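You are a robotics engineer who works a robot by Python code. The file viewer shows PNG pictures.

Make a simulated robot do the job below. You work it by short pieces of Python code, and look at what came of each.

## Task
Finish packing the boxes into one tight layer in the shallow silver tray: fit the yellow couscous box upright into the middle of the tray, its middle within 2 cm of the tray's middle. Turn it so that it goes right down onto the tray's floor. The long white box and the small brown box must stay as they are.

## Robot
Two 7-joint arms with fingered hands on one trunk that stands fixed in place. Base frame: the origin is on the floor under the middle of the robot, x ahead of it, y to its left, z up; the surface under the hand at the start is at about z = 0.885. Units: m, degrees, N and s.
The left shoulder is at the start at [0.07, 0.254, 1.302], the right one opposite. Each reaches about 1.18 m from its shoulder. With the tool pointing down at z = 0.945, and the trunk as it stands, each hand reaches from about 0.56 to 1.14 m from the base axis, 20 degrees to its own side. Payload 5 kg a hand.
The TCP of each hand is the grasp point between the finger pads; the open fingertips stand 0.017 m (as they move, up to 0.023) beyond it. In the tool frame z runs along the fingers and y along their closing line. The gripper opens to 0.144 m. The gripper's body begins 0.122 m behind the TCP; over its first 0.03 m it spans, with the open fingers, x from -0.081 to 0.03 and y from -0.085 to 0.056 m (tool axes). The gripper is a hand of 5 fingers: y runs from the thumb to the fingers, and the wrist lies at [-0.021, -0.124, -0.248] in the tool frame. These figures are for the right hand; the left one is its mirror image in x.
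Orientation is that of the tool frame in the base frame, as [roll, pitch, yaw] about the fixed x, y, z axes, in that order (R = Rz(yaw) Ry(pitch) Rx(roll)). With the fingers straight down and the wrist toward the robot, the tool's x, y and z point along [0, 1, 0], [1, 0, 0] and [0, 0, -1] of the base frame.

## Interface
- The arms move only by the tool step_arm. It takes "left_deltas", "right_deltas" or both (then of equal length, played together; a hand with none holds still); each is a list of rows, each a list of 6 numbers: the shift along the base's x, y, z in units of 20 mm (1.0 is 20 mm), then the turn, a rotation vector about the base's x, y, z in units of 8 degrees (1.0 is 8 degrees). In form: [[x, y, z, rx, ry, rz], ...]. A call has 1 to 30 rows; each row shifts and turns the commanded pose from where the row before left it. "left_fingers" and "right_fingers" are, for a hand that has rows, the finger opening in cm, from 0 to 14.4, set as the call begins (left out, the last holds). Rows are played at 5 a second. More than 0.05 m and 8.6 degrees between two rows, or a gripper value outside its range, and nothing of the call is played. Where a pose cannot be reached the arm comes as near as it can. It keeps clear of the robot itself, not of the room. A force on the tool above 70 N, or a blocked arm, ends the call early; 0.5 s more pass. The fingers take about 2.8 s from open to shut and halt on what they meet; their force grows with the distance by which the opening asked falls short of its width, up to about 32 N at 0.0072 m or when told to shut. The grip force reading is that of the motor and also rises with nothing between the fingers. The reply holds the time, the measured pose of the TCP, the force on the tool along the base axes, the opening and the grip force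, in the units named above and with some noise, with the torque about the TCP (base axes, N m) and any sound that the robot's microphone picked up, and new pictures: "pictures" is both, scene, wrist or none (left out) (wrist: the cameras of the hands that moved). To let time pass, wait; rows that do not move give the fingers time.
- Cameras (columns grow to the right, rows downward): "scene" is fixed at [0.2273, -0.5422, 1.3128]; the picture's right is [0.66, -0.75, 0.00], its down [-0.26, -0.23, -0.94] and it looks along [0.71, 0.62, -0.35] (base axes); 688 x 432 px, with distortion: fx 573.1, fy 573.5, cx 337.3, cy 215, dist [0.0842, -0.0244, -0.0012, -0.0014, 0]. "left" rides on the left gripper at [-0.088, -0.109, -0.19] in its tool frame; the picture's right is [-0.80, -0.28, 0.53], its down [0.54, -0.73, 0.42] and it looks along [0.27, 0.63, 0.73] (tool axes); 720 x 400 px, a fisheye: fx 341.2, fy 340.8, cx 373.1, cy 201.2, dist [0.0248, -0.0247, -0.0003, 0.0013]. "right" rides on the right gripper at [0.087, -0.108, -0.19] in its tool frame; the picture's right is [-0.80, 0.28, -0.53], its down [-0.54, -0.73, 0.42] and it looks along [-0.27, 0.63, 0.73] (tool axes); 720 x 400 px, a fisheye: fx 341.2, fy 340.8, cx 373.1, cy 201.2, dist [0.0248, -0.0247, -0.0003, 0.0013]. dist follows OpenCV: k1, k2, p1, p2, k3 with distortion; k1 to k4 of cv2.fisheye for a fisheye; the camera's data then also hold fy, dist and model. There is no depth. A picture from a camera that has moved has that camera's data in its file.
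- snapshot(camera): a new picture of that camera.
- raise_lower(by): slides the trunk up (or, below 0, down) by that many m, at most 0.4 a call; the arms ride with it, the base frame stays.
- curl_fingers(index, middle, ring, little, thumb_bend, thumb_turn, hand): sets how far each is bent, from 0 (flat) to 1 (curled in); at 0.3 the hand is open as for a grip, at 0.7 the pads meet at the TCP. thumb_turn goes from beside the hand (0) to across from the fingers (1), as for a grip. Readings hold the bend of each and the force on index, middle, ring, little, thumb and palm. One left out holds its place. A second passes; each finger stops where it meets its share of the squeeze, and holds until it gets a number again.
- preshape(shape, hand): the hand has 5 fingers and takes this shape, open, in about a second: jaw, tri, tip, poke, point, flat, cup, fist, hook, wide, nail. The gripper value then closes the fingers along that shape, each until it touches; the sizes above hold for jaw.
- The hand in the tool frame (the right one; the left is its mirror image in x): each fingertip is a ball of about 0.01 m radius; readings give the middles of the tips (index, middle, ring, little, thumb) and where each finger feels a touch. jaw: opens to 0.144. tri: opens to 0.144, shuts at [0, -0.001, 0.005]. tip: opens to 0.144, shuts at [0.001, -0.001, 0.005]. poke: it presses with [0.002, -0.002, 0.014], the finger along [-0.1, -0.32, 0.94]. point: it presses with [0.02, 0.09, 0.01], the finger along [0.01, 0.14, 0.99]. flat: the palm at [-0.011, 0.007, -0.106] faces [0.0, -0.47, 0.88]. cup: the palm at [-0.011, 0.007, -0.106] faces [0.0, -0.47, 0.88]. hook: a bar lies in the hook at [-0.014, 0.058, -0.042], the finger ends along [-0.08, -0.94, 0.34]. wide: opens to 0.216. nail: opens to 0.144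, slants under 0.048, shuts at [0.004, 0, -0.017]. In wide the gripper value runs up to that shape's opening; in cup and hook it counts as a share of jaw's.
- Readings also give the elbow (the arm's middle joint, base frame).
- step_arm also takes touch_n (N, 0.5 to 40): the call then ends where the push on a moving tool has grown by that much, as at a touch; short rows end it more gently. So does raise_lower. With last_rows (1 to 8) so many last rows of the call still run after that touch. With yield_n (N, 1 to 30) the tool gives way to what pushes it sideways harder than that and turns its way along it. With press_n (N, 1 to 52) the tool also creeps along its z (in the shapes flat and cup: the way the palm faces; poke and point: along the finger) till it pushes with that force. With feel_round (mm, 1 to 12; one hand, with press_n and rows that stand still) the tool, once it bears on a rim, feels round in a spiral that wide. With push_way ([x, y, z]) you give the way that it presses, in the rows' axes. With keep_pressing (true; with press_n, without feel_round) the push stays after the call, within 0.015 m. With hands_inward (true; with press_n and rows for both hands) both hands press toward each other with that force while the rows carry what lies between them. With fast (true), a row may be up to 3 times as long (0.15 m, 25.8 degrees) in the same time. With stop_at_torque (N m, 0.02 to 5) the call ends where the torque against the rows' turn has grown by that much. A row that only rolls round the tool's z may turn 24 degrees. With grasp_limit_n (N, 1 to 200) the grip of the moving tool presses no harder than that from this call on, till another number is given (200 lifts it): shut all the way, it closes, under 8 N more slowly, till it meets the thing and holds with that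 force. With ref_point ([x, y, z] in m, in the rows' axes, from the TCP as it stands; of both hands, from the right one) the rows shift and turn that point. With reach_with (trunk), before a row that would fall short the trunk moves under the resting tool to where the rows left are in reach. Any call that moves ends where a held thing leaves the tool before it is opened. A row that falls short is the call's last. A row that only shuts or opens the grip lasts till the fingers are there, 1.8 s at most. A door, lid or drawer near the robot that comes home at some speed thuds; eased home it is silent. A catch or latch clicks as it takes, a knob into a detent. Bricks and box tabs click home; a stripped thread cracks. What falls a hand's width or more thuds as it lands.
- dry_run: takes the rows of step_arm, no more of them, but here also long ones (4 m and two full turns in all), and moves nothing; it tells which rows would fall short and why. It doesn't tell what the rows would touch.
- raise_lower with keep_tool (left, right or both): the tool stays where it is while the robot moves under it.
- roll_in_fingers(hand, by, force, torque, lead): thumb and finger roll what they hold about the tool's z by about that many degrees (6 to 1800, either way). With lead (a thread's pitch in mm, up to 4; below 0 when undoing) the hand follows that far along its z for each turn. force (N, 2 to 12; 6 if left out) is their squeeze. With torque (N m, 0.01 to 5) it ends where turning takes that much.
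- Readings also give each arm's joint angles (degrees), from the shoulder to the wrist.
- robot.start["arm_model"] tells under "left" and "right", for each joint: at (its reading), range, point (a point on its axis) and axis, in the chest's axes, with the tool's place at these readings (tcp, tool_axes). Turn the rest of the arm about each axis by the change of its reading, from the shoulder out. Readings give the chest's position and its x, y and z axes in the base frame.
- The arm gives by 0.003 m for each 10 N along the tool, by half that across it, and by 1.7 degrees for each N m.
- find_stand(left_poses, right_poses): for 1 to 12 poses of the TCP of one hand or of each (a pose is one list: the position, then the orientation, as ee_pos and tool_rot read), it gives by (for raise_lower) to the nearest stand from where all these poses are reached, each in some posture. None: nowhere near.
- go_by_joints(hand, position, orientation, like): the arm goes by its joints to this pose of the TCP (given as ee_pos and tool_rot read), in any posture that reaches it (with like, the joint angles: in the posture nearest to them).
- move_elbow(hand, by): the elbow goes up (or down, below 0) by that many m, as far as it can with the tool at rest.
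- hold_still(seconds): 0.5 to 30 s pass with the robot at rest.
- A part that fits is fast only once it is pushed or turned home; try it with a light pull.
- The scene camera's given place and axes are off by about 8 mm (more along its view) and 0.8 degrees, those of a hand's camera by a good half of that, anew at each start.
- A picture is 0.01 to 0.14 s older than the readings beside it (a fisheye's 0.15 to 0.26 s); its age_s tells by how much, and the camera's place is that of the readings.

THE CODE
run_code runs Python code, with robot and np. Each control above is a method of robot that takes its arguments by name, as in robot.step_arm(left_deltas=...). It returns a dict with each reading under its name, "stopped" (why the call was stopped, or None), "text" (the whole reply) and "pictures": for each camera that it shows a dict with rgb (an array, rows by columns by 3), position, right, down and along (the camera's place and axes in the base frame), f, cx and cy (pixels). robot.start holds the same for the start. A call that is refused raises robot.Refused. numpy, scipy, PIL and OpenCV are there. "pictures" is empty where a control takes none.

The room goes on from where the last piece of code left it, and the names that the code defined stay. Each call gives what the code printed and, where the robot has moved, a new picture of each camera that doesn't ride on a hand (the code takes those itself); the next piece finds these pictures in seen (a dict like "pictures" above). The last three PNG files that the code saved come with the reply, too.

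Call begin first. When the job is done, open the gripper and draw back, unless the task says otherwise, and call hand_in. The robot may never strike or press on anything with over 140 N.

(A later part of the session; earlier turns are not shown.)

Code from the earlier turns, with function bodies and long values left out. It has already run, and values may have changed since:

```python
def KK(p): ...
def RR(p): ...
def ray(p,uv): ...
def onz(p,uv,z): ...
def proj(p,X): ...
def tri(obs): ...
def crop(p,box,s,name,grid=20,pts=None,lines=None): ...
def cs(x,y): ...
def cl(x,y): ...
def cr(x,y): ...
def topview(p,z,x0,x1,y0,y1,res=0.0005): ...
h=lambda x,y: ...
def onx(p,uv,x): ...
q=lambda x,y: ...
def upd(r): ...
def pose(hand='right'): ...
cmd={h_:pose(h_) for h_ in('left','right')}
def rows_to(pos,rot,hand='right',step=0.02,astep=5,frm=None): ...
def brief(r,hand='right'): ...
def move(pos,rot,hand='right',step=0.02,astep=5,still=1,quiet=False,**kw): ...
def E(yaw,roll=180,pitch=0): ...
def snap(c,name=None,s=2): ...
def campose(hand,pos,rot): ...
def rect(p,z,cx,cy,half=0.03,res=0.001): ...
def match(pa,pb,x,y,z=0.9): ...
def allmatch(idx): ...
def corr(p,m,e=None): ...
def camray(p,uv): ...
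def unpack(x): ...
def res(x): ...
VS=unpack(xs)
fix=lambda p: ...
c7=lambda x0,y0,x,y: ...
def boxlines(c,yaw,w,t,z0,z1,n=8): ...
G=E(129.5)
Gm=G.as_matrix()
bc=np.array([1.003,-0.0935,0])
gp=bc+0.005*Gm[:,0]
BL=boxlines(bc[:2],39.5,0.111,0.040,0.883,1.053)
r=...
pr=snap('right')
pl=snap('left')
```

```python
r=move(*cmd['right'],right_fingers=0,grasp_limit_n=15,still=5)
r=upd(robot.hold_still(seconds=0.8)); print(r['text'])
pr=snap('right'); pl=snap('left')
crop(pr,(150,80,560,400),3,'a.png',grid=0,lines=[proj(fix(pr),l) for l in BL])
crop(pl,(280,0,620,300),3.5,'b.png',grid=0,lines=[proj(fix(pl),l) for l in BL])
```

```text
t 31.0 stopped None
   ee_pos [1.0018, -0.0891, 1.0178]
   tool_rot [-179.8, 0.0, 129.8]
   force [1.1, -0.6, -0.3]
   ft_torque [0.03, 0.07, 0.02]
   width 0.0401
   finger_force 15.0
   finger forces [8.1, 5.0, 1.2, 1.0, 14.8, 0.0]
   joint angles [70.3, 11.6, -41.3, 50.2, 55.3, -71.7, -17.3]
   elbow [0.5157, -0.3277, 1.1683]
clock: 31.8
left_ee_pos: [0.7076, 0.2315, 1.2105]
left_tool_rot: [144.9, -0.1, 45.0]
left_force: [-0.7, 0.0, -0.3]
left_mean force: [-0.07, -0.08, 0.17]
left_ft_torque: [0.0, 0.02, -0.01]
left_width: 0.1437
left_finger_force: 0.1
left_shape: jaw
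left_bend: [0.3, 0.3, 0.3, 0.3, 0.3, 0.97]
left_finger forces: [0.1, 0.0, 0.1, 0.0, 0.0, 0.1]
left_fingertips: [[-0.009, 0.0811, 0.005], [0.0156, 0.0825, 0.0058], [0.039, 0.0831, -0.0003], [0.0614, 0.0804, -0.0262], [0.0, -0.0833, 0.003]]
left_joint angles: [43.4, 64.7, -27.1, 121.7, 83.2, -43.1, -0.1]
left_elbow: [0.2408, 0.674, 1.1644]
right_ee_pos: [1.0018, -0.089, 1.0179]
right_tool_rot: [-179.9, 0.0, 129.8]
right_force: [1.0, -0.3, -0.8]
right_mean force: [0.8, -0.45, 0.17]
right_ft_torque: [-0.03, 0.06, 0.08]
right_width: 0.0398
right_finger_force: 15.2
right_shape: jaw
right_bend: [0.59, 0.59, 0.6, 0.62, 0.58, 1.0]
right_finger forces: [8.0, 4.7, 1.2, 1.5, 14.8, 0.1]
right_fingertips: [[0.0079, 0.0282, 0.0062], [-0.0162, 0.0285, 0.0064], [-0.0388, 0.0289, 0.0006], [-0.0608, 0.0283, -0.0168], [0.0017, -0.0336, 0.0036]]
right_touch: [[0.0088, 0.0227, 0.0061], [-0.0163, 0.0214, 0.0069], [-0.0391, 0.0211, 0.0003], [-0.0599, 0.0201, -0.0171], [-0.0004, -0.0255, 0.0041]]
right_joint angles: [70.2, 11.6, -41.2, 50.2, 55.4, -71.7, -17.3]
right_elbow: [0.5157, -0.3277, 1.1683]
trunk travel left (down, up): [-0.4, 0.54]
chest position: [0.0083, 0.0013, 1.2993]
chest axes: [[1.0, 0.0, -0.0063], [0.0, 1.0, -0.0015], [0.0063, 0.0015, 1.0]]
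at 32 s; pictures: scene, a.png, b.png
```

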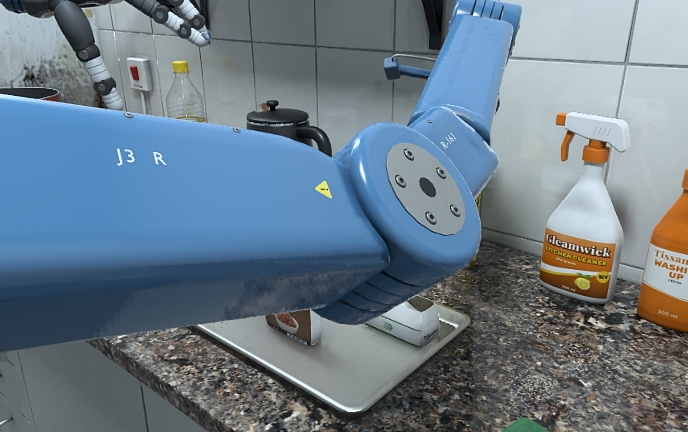

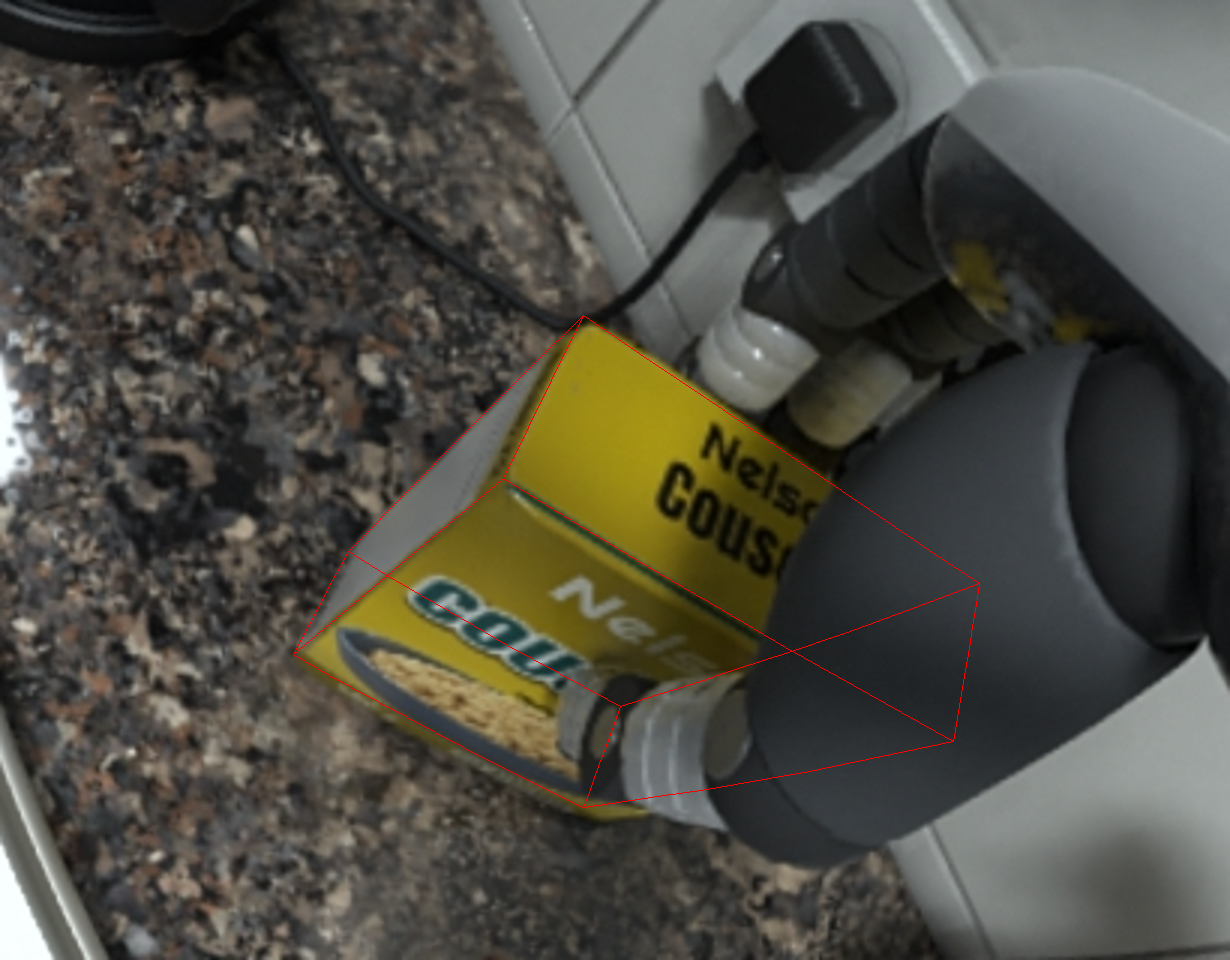

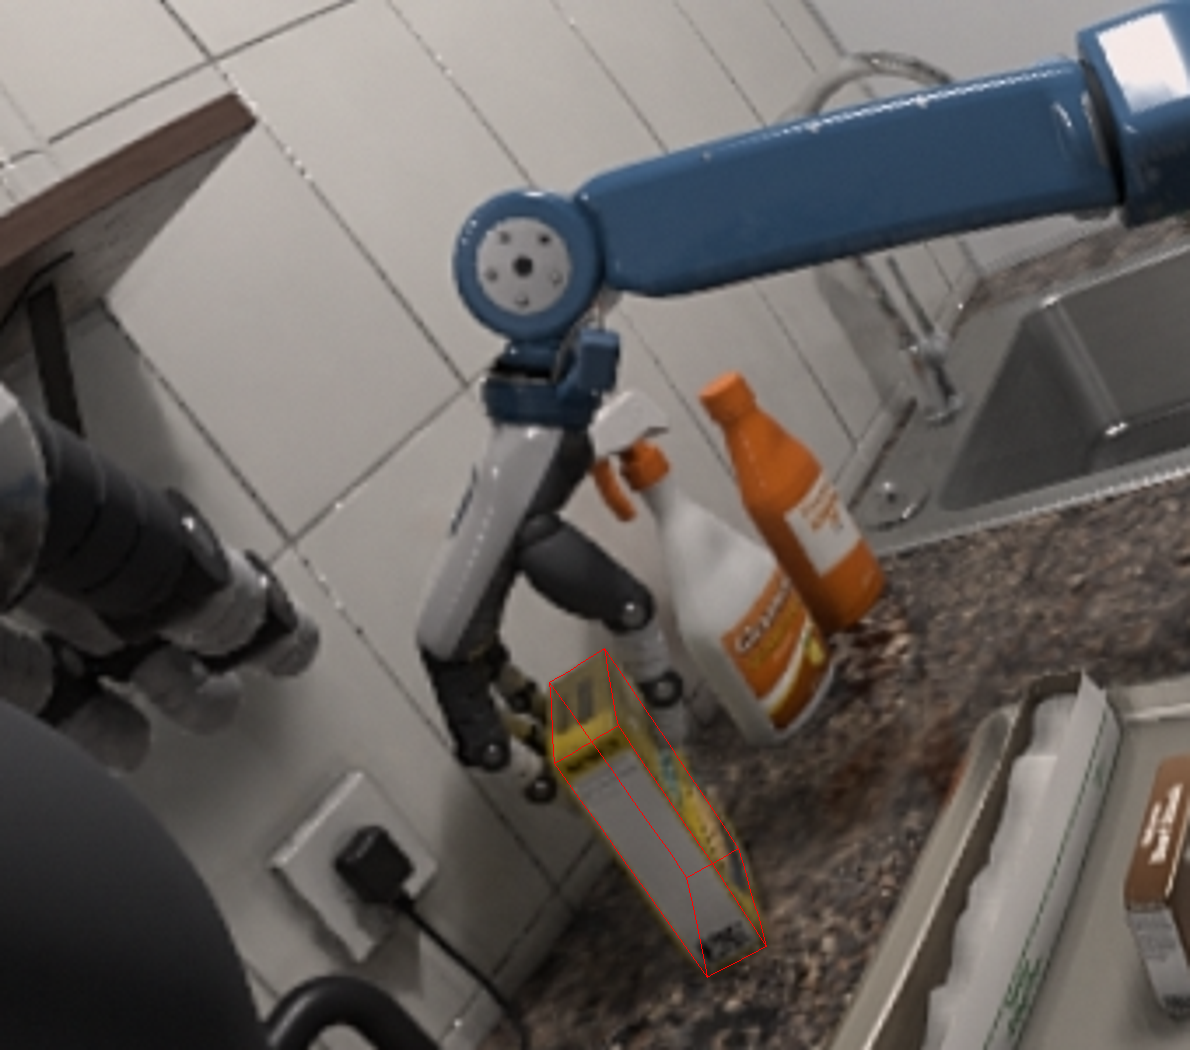

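```python
p0,r0=pose()
BLt=[(l-p0)@r0.as_matrix() for l in BL]   # box edges in the tool frame
def held():
    p,rr=pose(); return [l@rr.as_matrix().T+p for l in BLt]
c=cmd['right'][0]
r=move(c+[0,0,0.027],G,step=0.005)
r=upd(robot.hold_still(seconds=1)); brief(r); print(r['right_mean force'],r['right_touch'])
pr=snap('right'); pl=snap('left')
crop(pr,(150,80,560,400),3,'a.png',grid=0,lines=[proj(fix(pr),l) for l in held()])
crop(pl,(380,120,560,300),6,'b.png',grid=0,lines=[proj(fix(pl),l) for l in held()])
```

```text
t 34.2 stopped None
   ee_pos [0.9997, -0.0885, 1.0452]
   tool_rot [-180.0, -0.1, 129.6]
   force [0.8, -0.1, -5.0]
   ft_torque [0.0, 0.03, -0.04]
   width 0.0399
   finger_force 14.6
   finger forces [7.9, 3.8, 1.2, 1.5, 14.4, 0.0]
   joint angles [71.4, 11.9, -40.8, 51.7, 55.3, -73.8, -16.0]
   elbow [0.5141, -0.3281, 1.1775]
t 35.2 stopped None
   ee_pos [1.0002, -0.0886, 1.0447]
   tool_rot [-180.0, -0.2, 129.6]
   force [-0.2, -0.3, -5.0]
   ft_torque [0.03, 0.01, -0.01]
   width 0.0399
   finger_force 14.9
   finger forces [7.9, 3.8, 1.2, 1.4, 14.4, 0.1]
   joint angles [71.5, 11.9, -40.8, 51.5, 55.4, -73.7, -16.1]
   elbow [0.5141, -0.3281, 1.1775]
[0.03, 0.11, -5.38] [[0.0077, 0.0207, 0.0059], [-0.0158, 0.0214, 0.0062], [-0.0391, 0.0201, -0.0003], [-0.0605, 0.0199, -0.0173], [0.0002, -0.026, 0.0033]]
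at 35 s; pictures: scene, a.png, b.png
```

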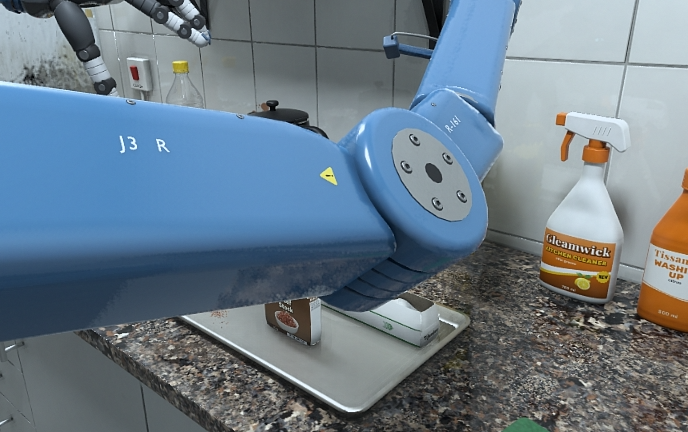

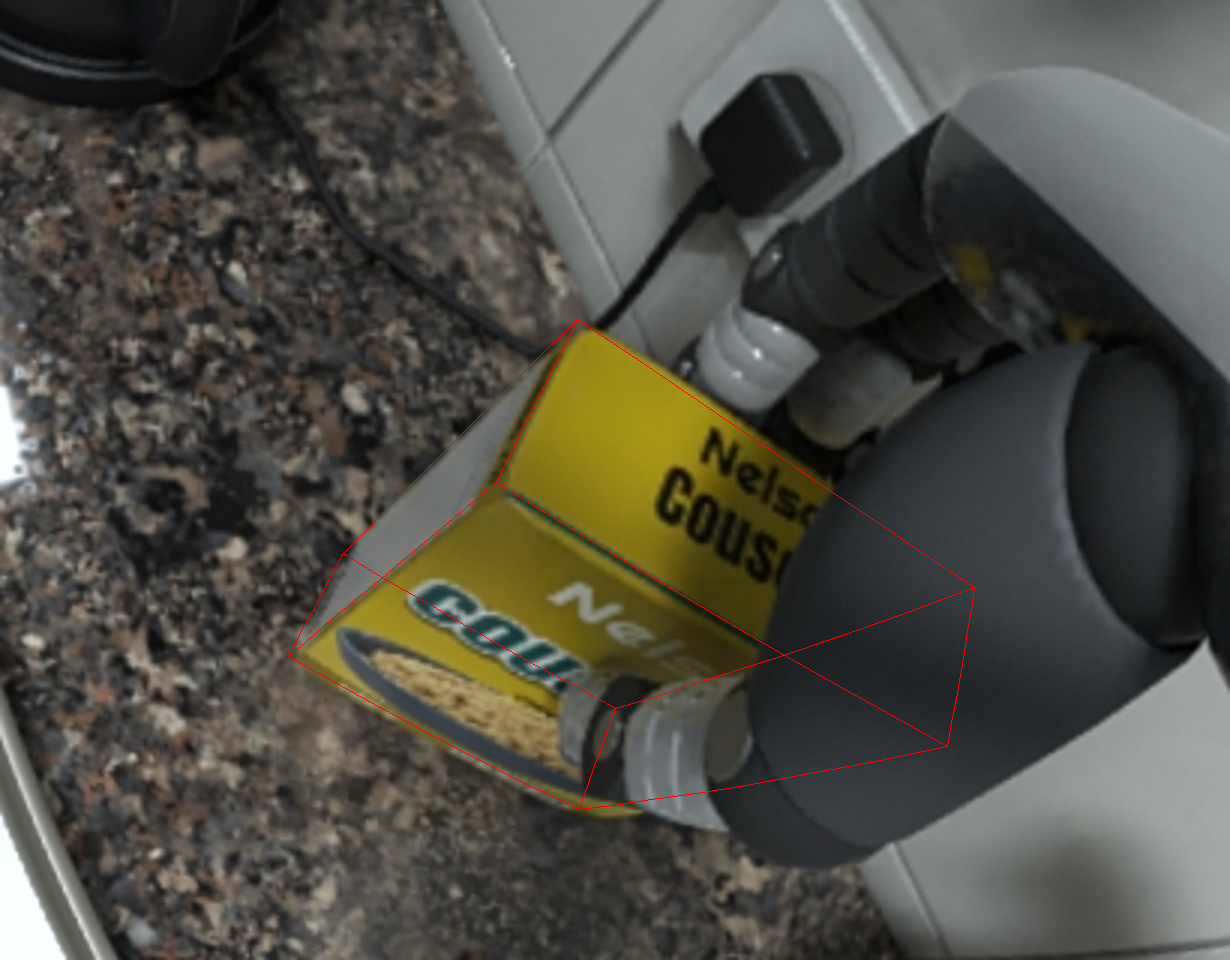

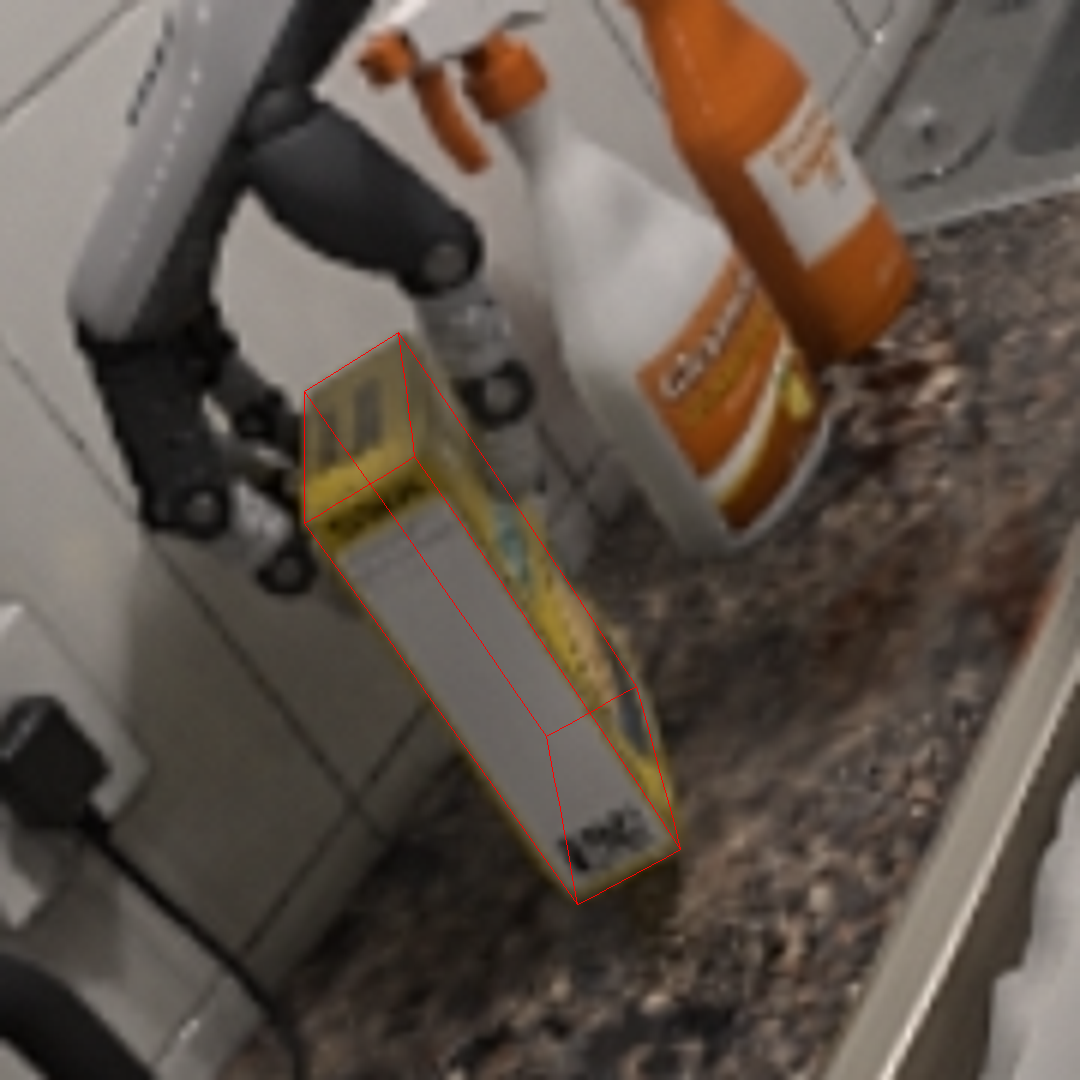

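```python
r=move([0.94,-0.11,1.085],G,step=0.01,still=0)
if not r['stopped']: r=move([0.88,-0.10,1.125],E(112),step=0.01,astep=3,still=0)
if not r['stopped']: r=move([0.82,-0.075,1.125],E(90),step=0.01,astep=3)
r=upd(robot.hold_still(seconds=0.7)); print(r['right_mean force'],r['right_touch'])
pr=snap('right','c.png'); pl=snap('left')
crop(pr,(150,80,560,400),3,'a.png',grid=0,lines=[proj(fix(pr),l) for l in held()])
crop(pl,(380,0,720,400),3,'b.png',grid=0,lines=[proj(fix(pl),l) for l in held()])
```

```text
t 37.4 stopped None
   ee_pos [0.9386, -0.1093, 1.0853]
   tool_rot [-180.0, -0.1, 129.6]
   force [-0.8, -0.4, -5.7]
   ft_torque [0.03, 0.01, 0.01]
   width 0.0403
   finger_force 14.7
   finger forces [7.7, 4.3, 1.0, 1.7, 14.8, 0.0]
   joint angles [67.8, 18.6, -39.2, 69.2, 55.8, -81.3, -8.3]
   elbow [0.4979, -0.3821, 1.1577]
t 39.6 stopped None
   ee_pos [0.8794, -0.0998, 1.1253]
   tool_rot [179.8, 0.0, 111.7]
   force [-0.4, 0.0, -6.0]
   ft_torque [0.04, 0.02, 0.0]
   width 0.0403
   finger_force 14.8
   finger forces [7.7, 4.4, 1.0, 1.7, 14.7, 0.0]
   joint angles [65.7, 21.5, -40.3, 86.9, 45.4, -90.0, 19.0]
   elbow [0.4814, -0.4053, 1.1459]
t 42.3 stopped None
   ee_pos [0.82, -0.076, 1.1251]
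   tool_rot [-179.9, 0.2, 89.9]
   force [-0.7, 0.4, -5.0]
   ft_torque [0.02, -0.03, -0.04]
   width 0.0397
   finger_force 14.2
   finger forces [8.0, 4.2, 0.9, 1.3, 14.4, 0.0]
   joint angles [63.7, 19.3, -43.1, 98.3, 32.3, -104.3, 45.0]
   elbow [0.4846, -0.3873, 1.1244]
[0.01, -0.03, -5.33] [[0.0069, 0.0206, 0.0062], [-0.016, 0.0214, 0.006], [-0.039, 0.0199, -0.0006], [-0.0607, 0.0197, -0.0178], [0.0, -0.0259, 0.004]]
at 43 s; pictures: scene, c.png, a.png, b.png
```

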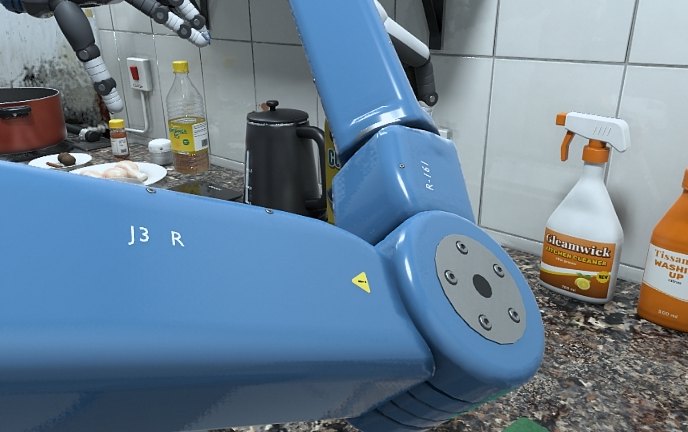

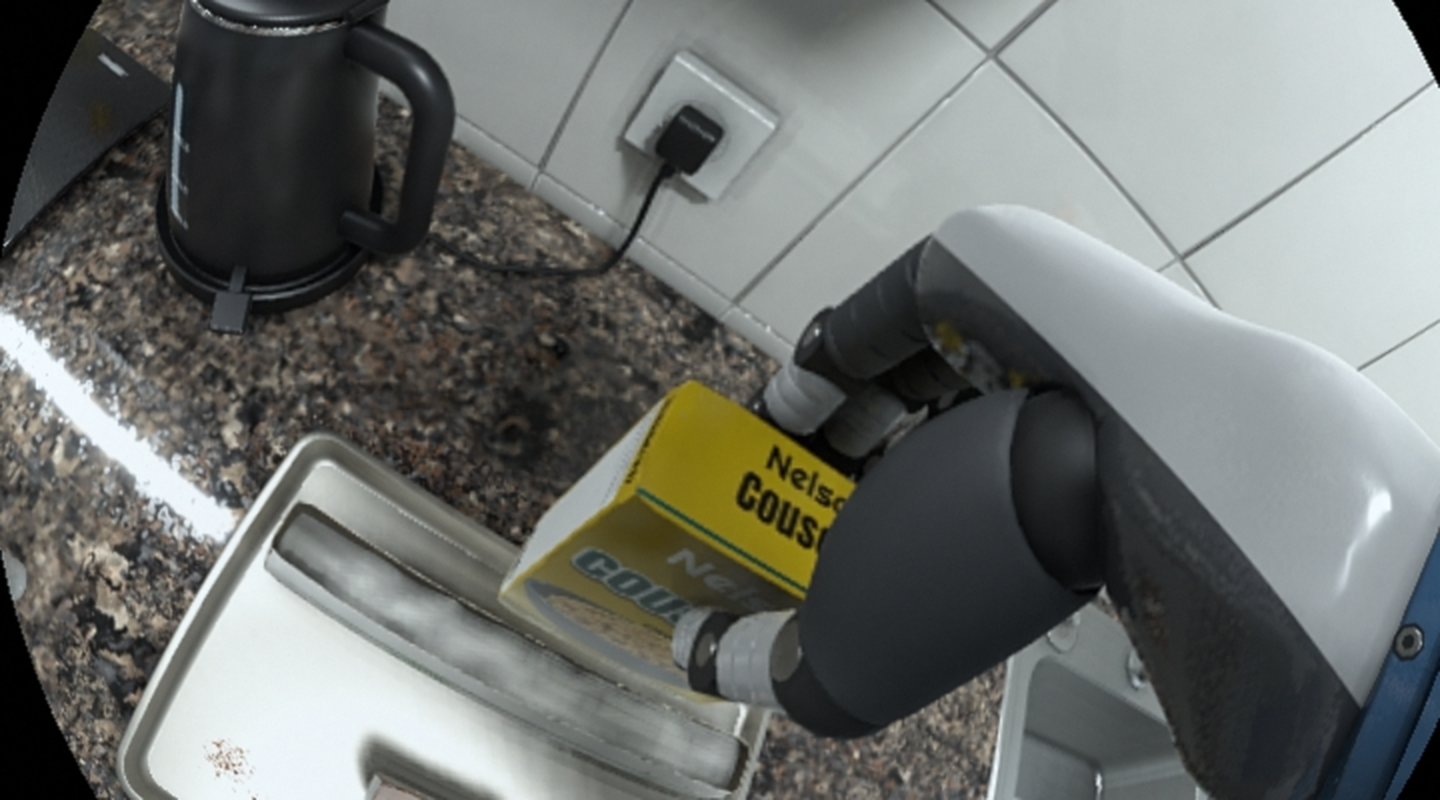

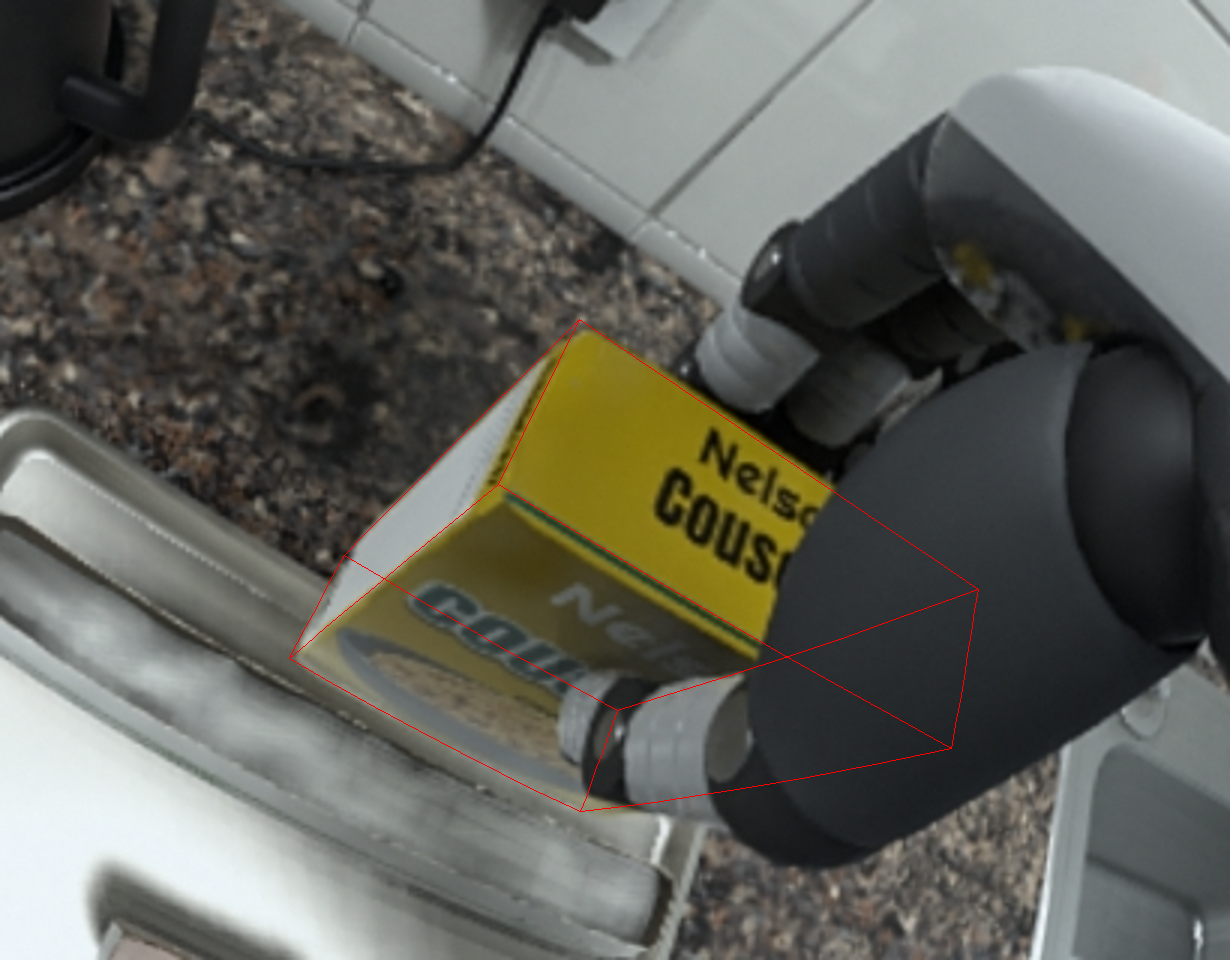

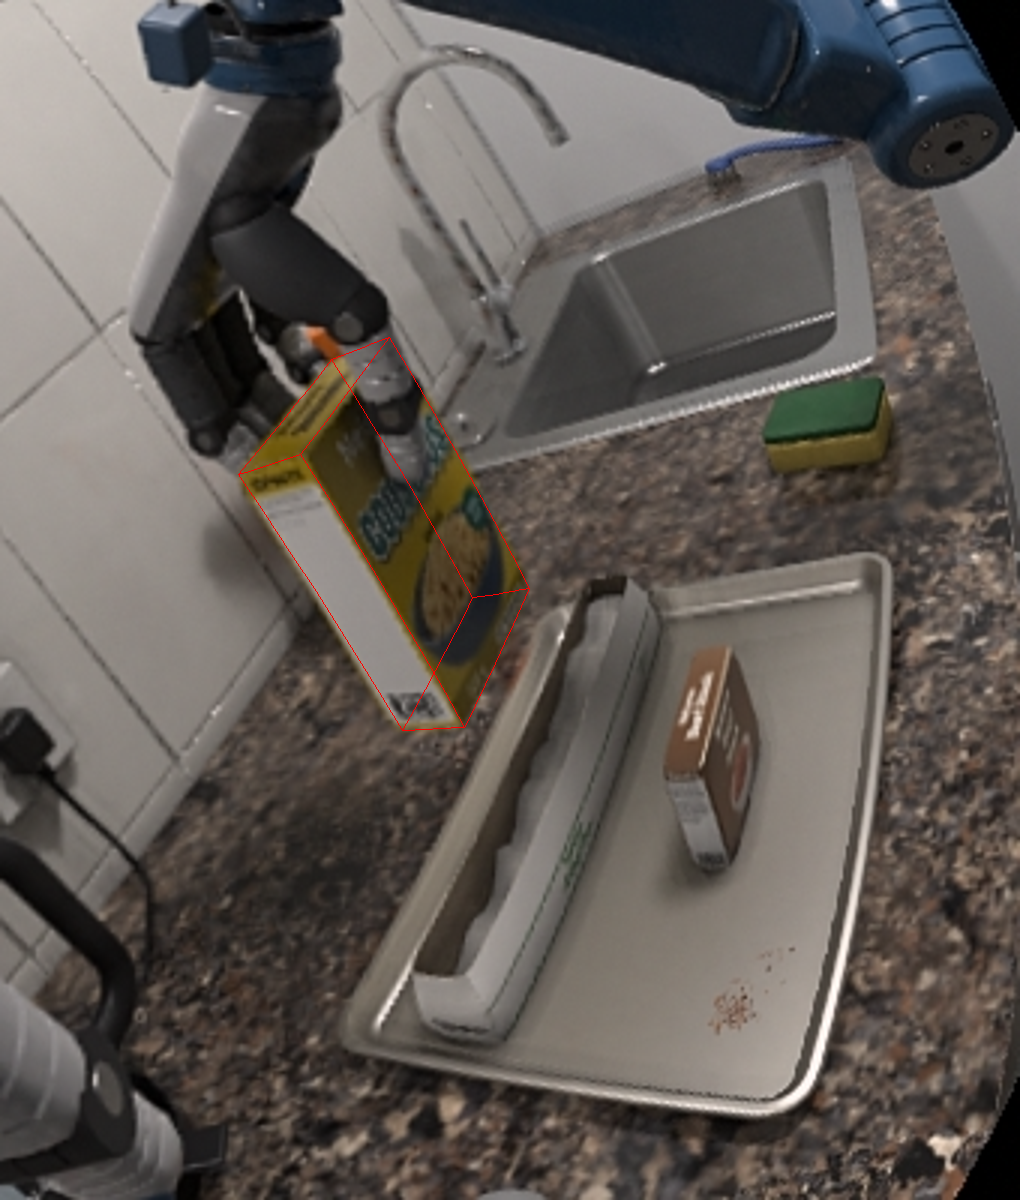

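```python
ctr_t=np.mean([l.mean(0) for l in BLt],axis=0); print('box centre in tool',ctr_t)
T=E(90.3)
tp=np.array([0.7325,-0.058,1.105])
print(robot.dry_run(right_deltas=rows_to(tp,T)+rows_to([tp[0],tp[1],1.015],T,frm=(tp,T)))['text'])
r=move(tp,T,step=0.008,still=2)
r=upd(robot.hold_still(seconds=0.7)); print(r['right_mean force'],r['right_touch'])
pr=snap('right','c.png'); pl=snap('left')
H=held(); print('box centre',np.mean([l.mean(0) for l in H],axis=0))
TL=boxlines([0.7305,-0.062],0,0.111,0.04,0.886,0.8861)
crop(pr,(100,130,480,400),3.5,'a.png',grid=0,lines=[proj(fix(pr),l) for l in H+TL])
crop(pl,(460,100,700,380),4,'b.png',grid=0,lines=[proj(fix(pl),l) for l in H+TL])
```

```text
box centre in tool [-0.0042 -0.0019  0.0499]
every row is in reach
right fingertips at the last pose, as now bent (base frame): [[0.761, -0.049, 1.009], [0.762, -0.072, 1.009], [0.762, -0.096, 1.015], [0.76, -0.118, 1.033], [0.697, -0.058, 1.011]]
t 45.8 stopped None
   ee_pos [0.7321, -0.0556, 1.1049]
   tool_rot [179.8, 0.1, 90.2]
   force [0.6, 0.3, -6.0]
   ft_torque [0.01, -0.03, -0.01]
   width 0.0397
   finger_force 14.8
   finger forces [8.0, 4.2, 0.9, 1.3, 14.3, 0.1]
   joint angles [61.9, 23.7, -48.7, 112.5, 35.7, -108.4, 56.2]
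   elbow [0.4685, -0.4188, 1.1183]
[0.11, 0.05, -5.2] [[0.0079, 0.0201, 0.0061], [-0.0146, 0.0207, 0.0056], [-0.0395, 0.0198, -0.0002], [-0.0611, 0.0203, -0.0176], [0.0003, -0.0262, 0.0045]]
box centre [ 0.7304 -0.0598  1.055 ]
at 47 s; pictures: scene, c.png, a.png, b.png
```

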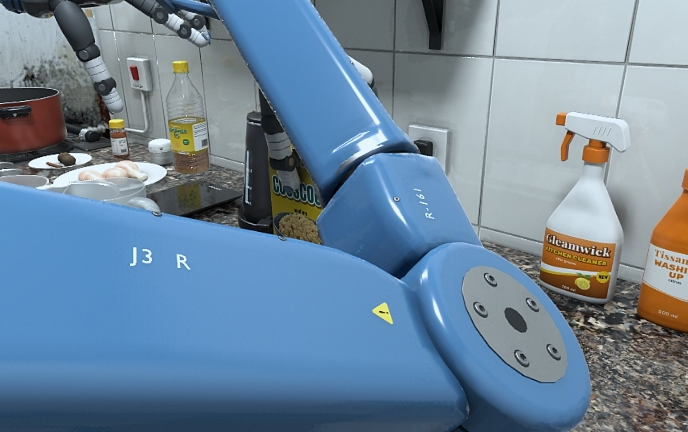

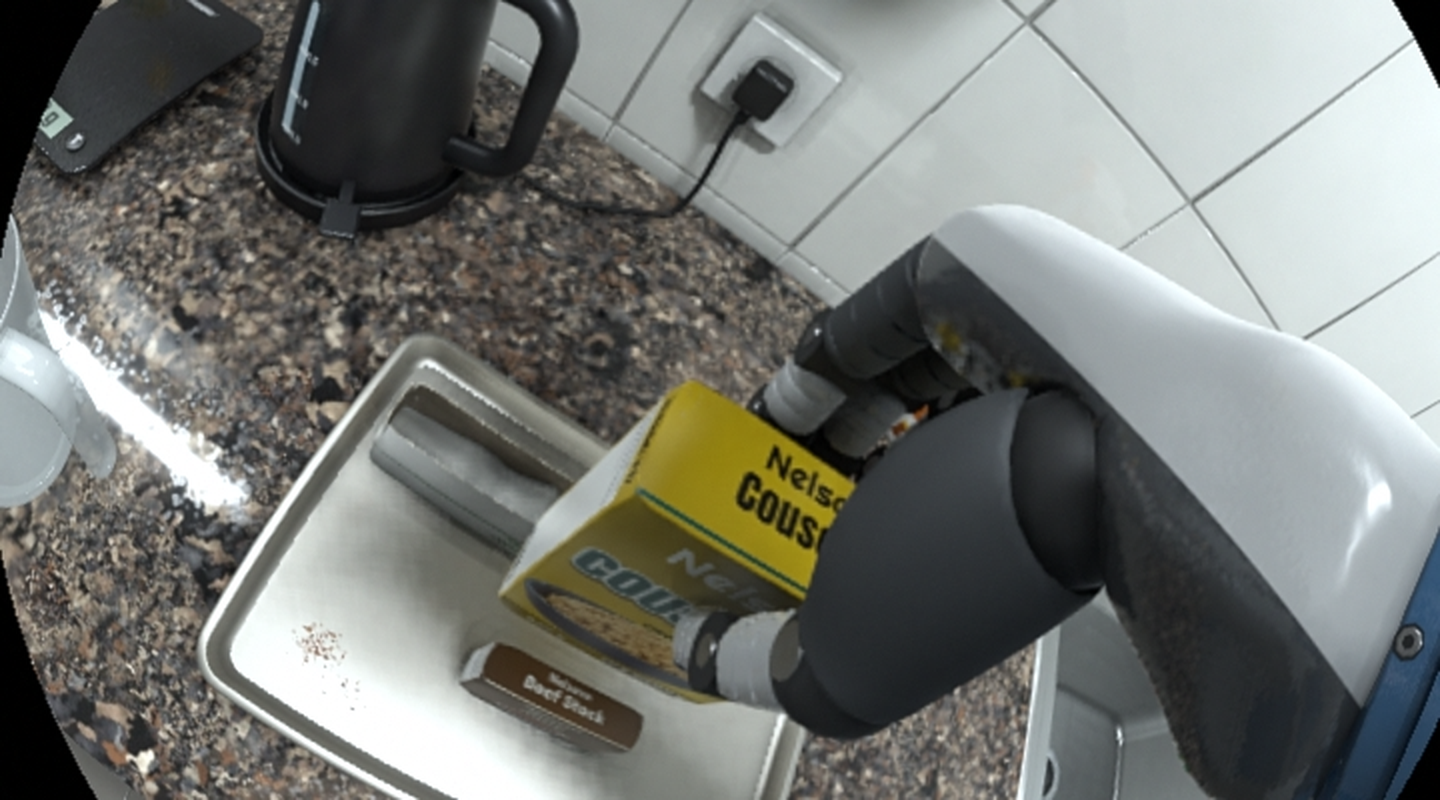

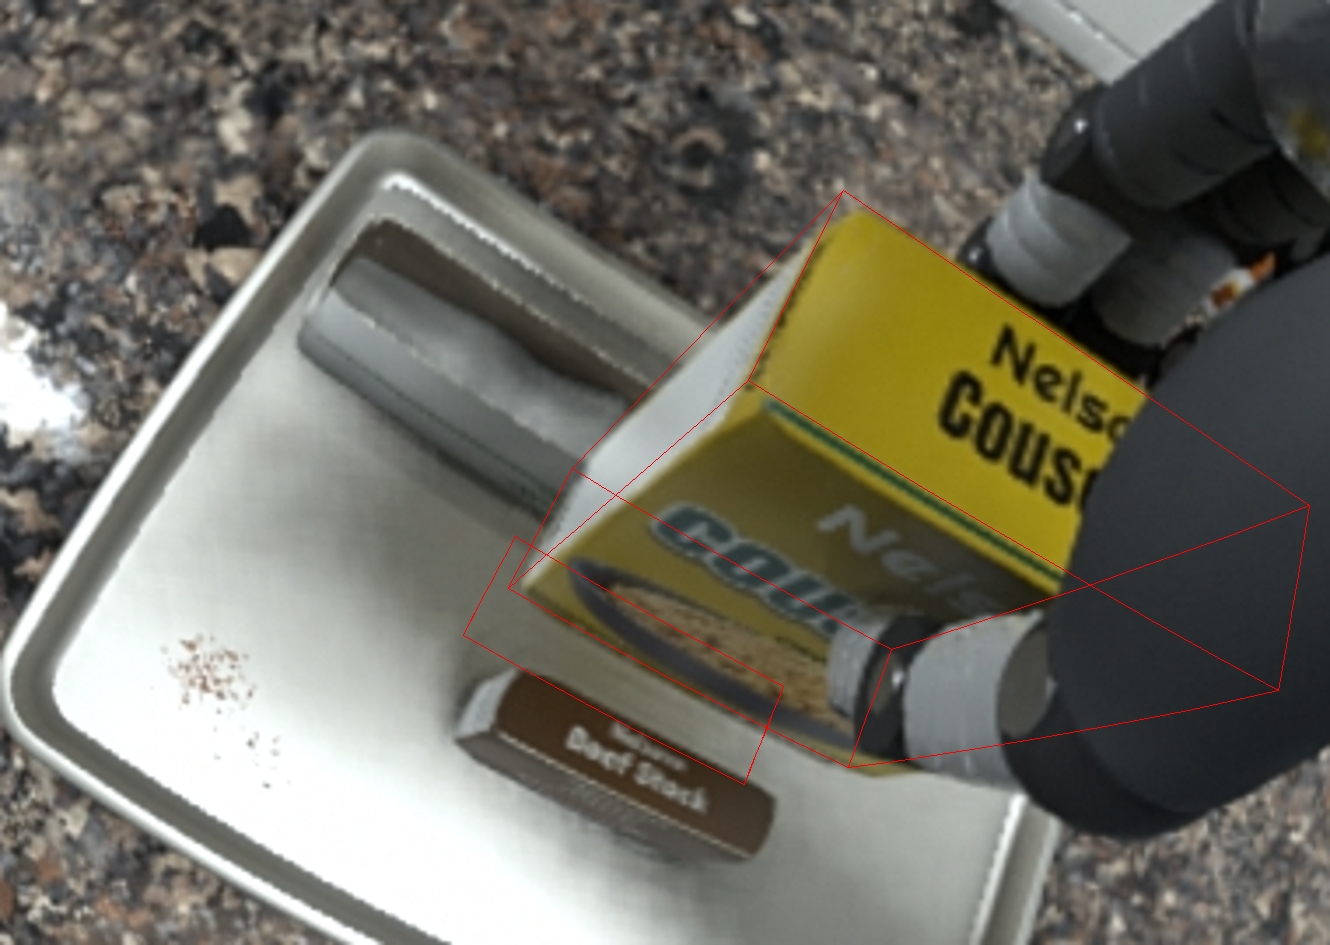

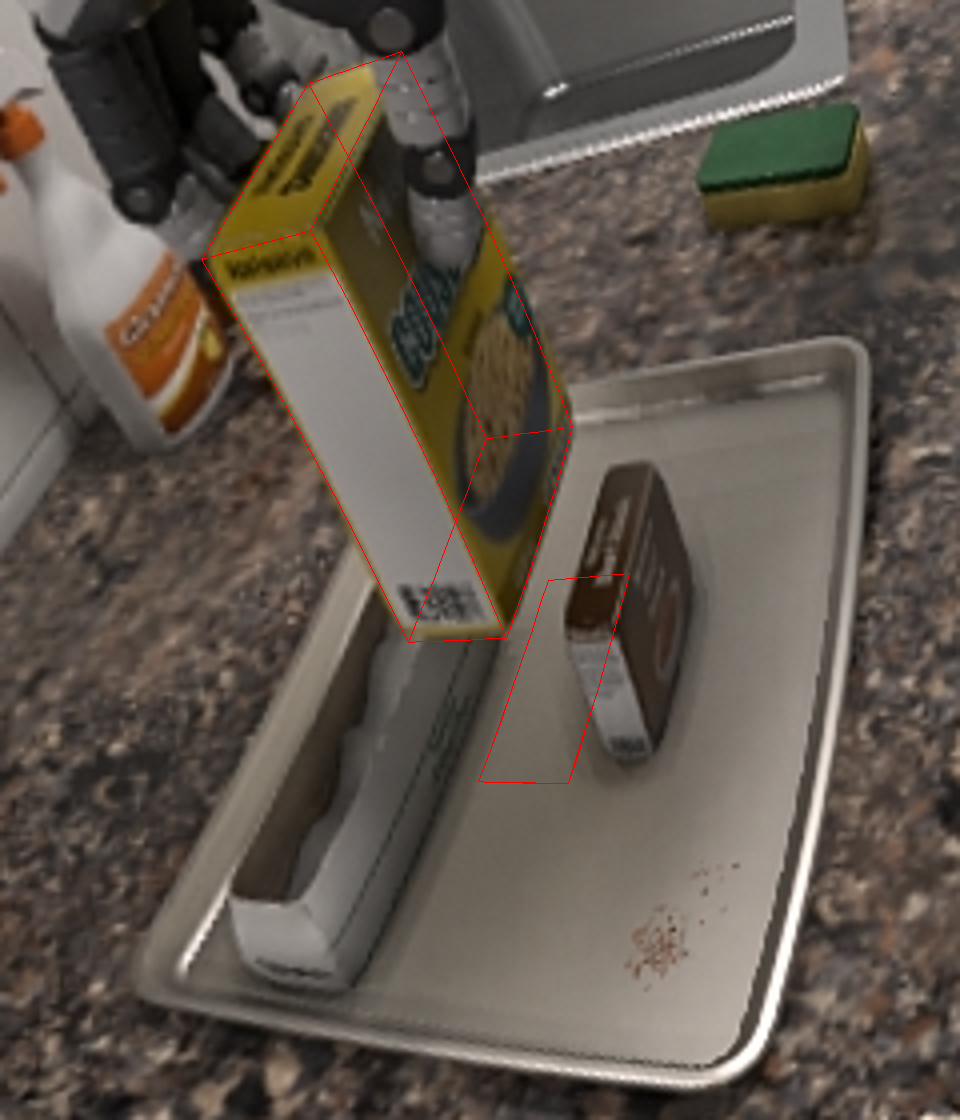

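```python
r=move([0.7328,-0.0595,1.05],T,step=0.005,touch_n=2.5)
r=upd(robot.hold_still(seconds=0.7)); print(r['right_mean force'])
pr=snap('right'); pl=snap('left')
H=held(); print('box centre',np.mean([l.mean(0) for l in H],axis=0))
crop(pr,(100,130,480,400),3.5,'a.png',grid=0)
crop(pl,(460,100,700,380),4,'b.png',grid=0,lines=[proj(fix(pl),l) for l in H+TL])
```

```text
t 49.3 stopped None
   ee_pos [0.7322, -0.0586, 1.0503]
   tool_rot [179.9, 0.1, 90.3]
   force [0.0, -0.1, -5.7]
   ft_torque [0.03, -0.04, -0.02]
   width 0.0395
   finger_force 15.3
   finger forces [8.4, 4.2, 0.7, 0.8, 14.1, 0.0]
   joint angles [57.4, 25.0, -50.5, 112.7, 32.3, -104.2, 56.3]
   elbow [0.4493, -0.4267, 1.0864]
[-0.3, 0.04, -5.36]
box centre [ 0.7301 -0.0628  1.0004]
at 50 s; pictures: scene, a.png, b.png
```

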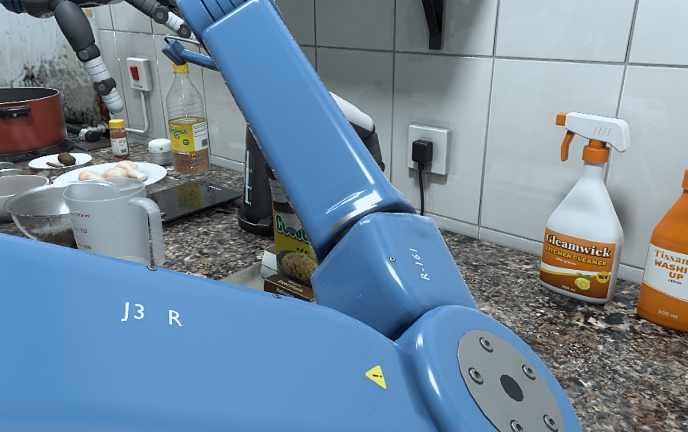

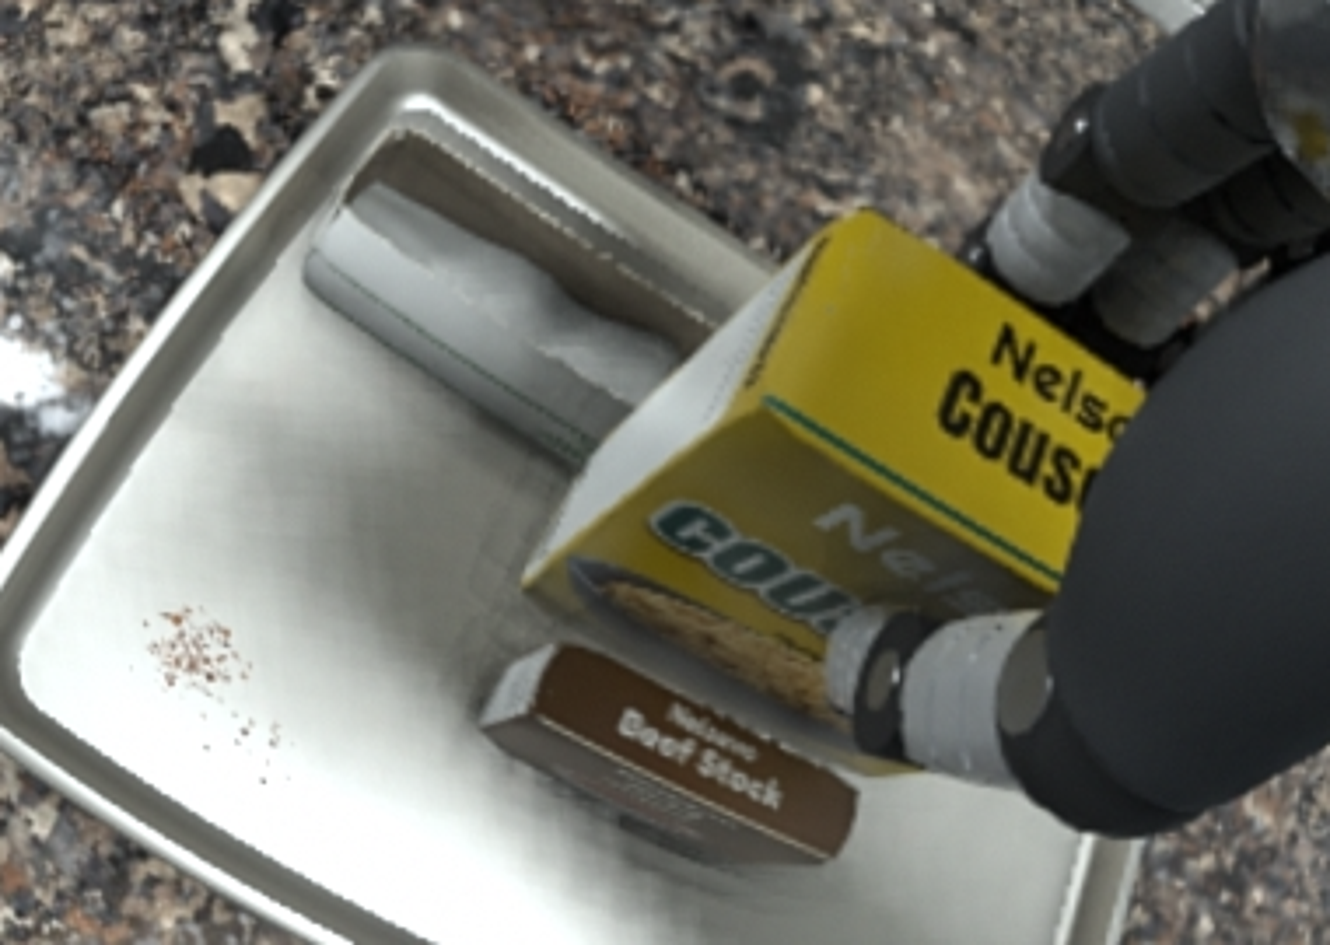

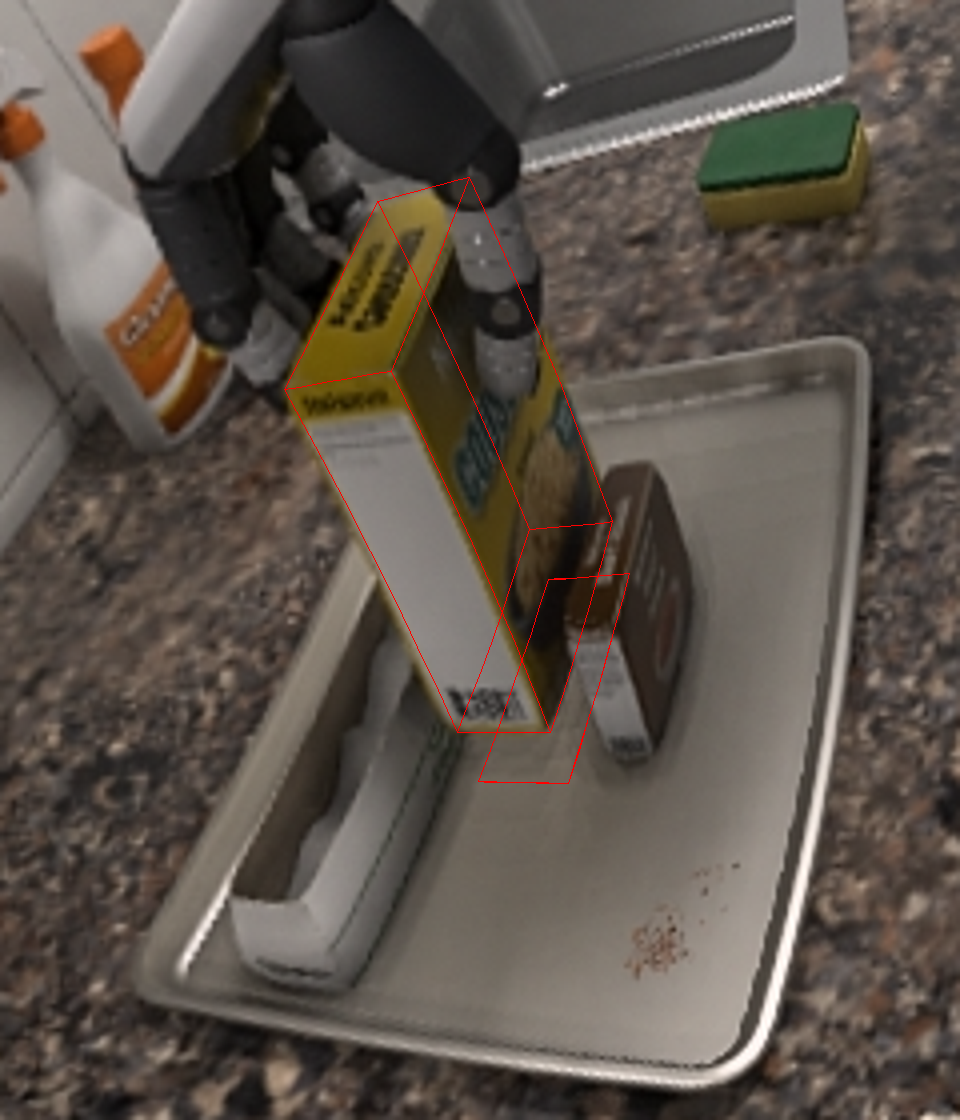

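```python
r=move([0.7328,-0.059,1.028],T,step=0.004,touch_n=2.5)
if not r['stopped']:
    r=move([0.7328,-0.059,1.013],T,step=0.001,touch_n=4.5)
r=upd(robot.hold_still(seconds=0.7)); brief(r); print(r['right_mean force'])
pr=snap('right'); pl=snap('left')
H=held(); print('box centre',np.mean([l.mean(0) for l in H],axis=0))
crop(pr,(100,130,480,400),3.5,'a.png',grid=0)
crop(pl,(460,100,700,380),4,'b.png',grid=0,lines=[proj(fix(pl),l) for l in TL])
```

```text
t 51.9 stopped None
   ee_pos [0.7323, -0.0578, 1.0278]
   tool_rot [179.9, 0.1, 90.3]
   force [1.1, 0.1, -5.6]
   ft_torque [-0.02, -0.02, 0.0]
   width 0.0399
   finger_force 14.7
   finger forces [8.5, 4.4, 0.8, 1.0, 14.8, 0.1]
   joint angles [55.9, 25.6, -51.9, 112.6, 31.1, -102.1, 57.0]
   elbow [0.4413, -0.4313, 1.078]
t 54.1 stopped stopped in row 8 (right hand): the force on the tool changed by as much as was asked; the commanded pose now lies on the row's line, as far along as the tool got
   ee_pos [0.7319, -0.0575, 1.0221]
   tool_rot [179.9, 0.1, 90.3]
   force [-0.3, 1.0, -5.2]
   ft_torque [0.0, -0.02, 0.0]
   width 0.0403
   finger_force 14.8
   finger forces [8.5, 4.8, 0.8, 1.1, 15.0, 0.1]
   joint angles [55.6, 25.7, -52.0, 112.6, 30.8, -101.8, 56.9]
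   elbow [0.4411, -0.434, 1.0779]
t 54.8 stopped None
   ee_pos [0.7319, -0.0576, 1.0221]
   tool_rot [179.8, 0.1, 90.3]
   force [1.1, -0.1, -5.5]
   ft_torque [0.07, -0.04, -0.01]
   width 0.0403
   finger_force 15.3
   finger forces [8.5, 4.7, 0.8, 1.0, 14.8, 0.1]
   joint angles [55.5, 25.8, -52.0, 112.6, 30.8, -101.8, 56.9]
   elbow [0.4411, -0.434, 1.0779]
[-0.1, -0.23, -5.03]
box centre [ 0.7302 -0.0619  0.9722]
at 55 s; pictures: scene, a.png, b.png
```

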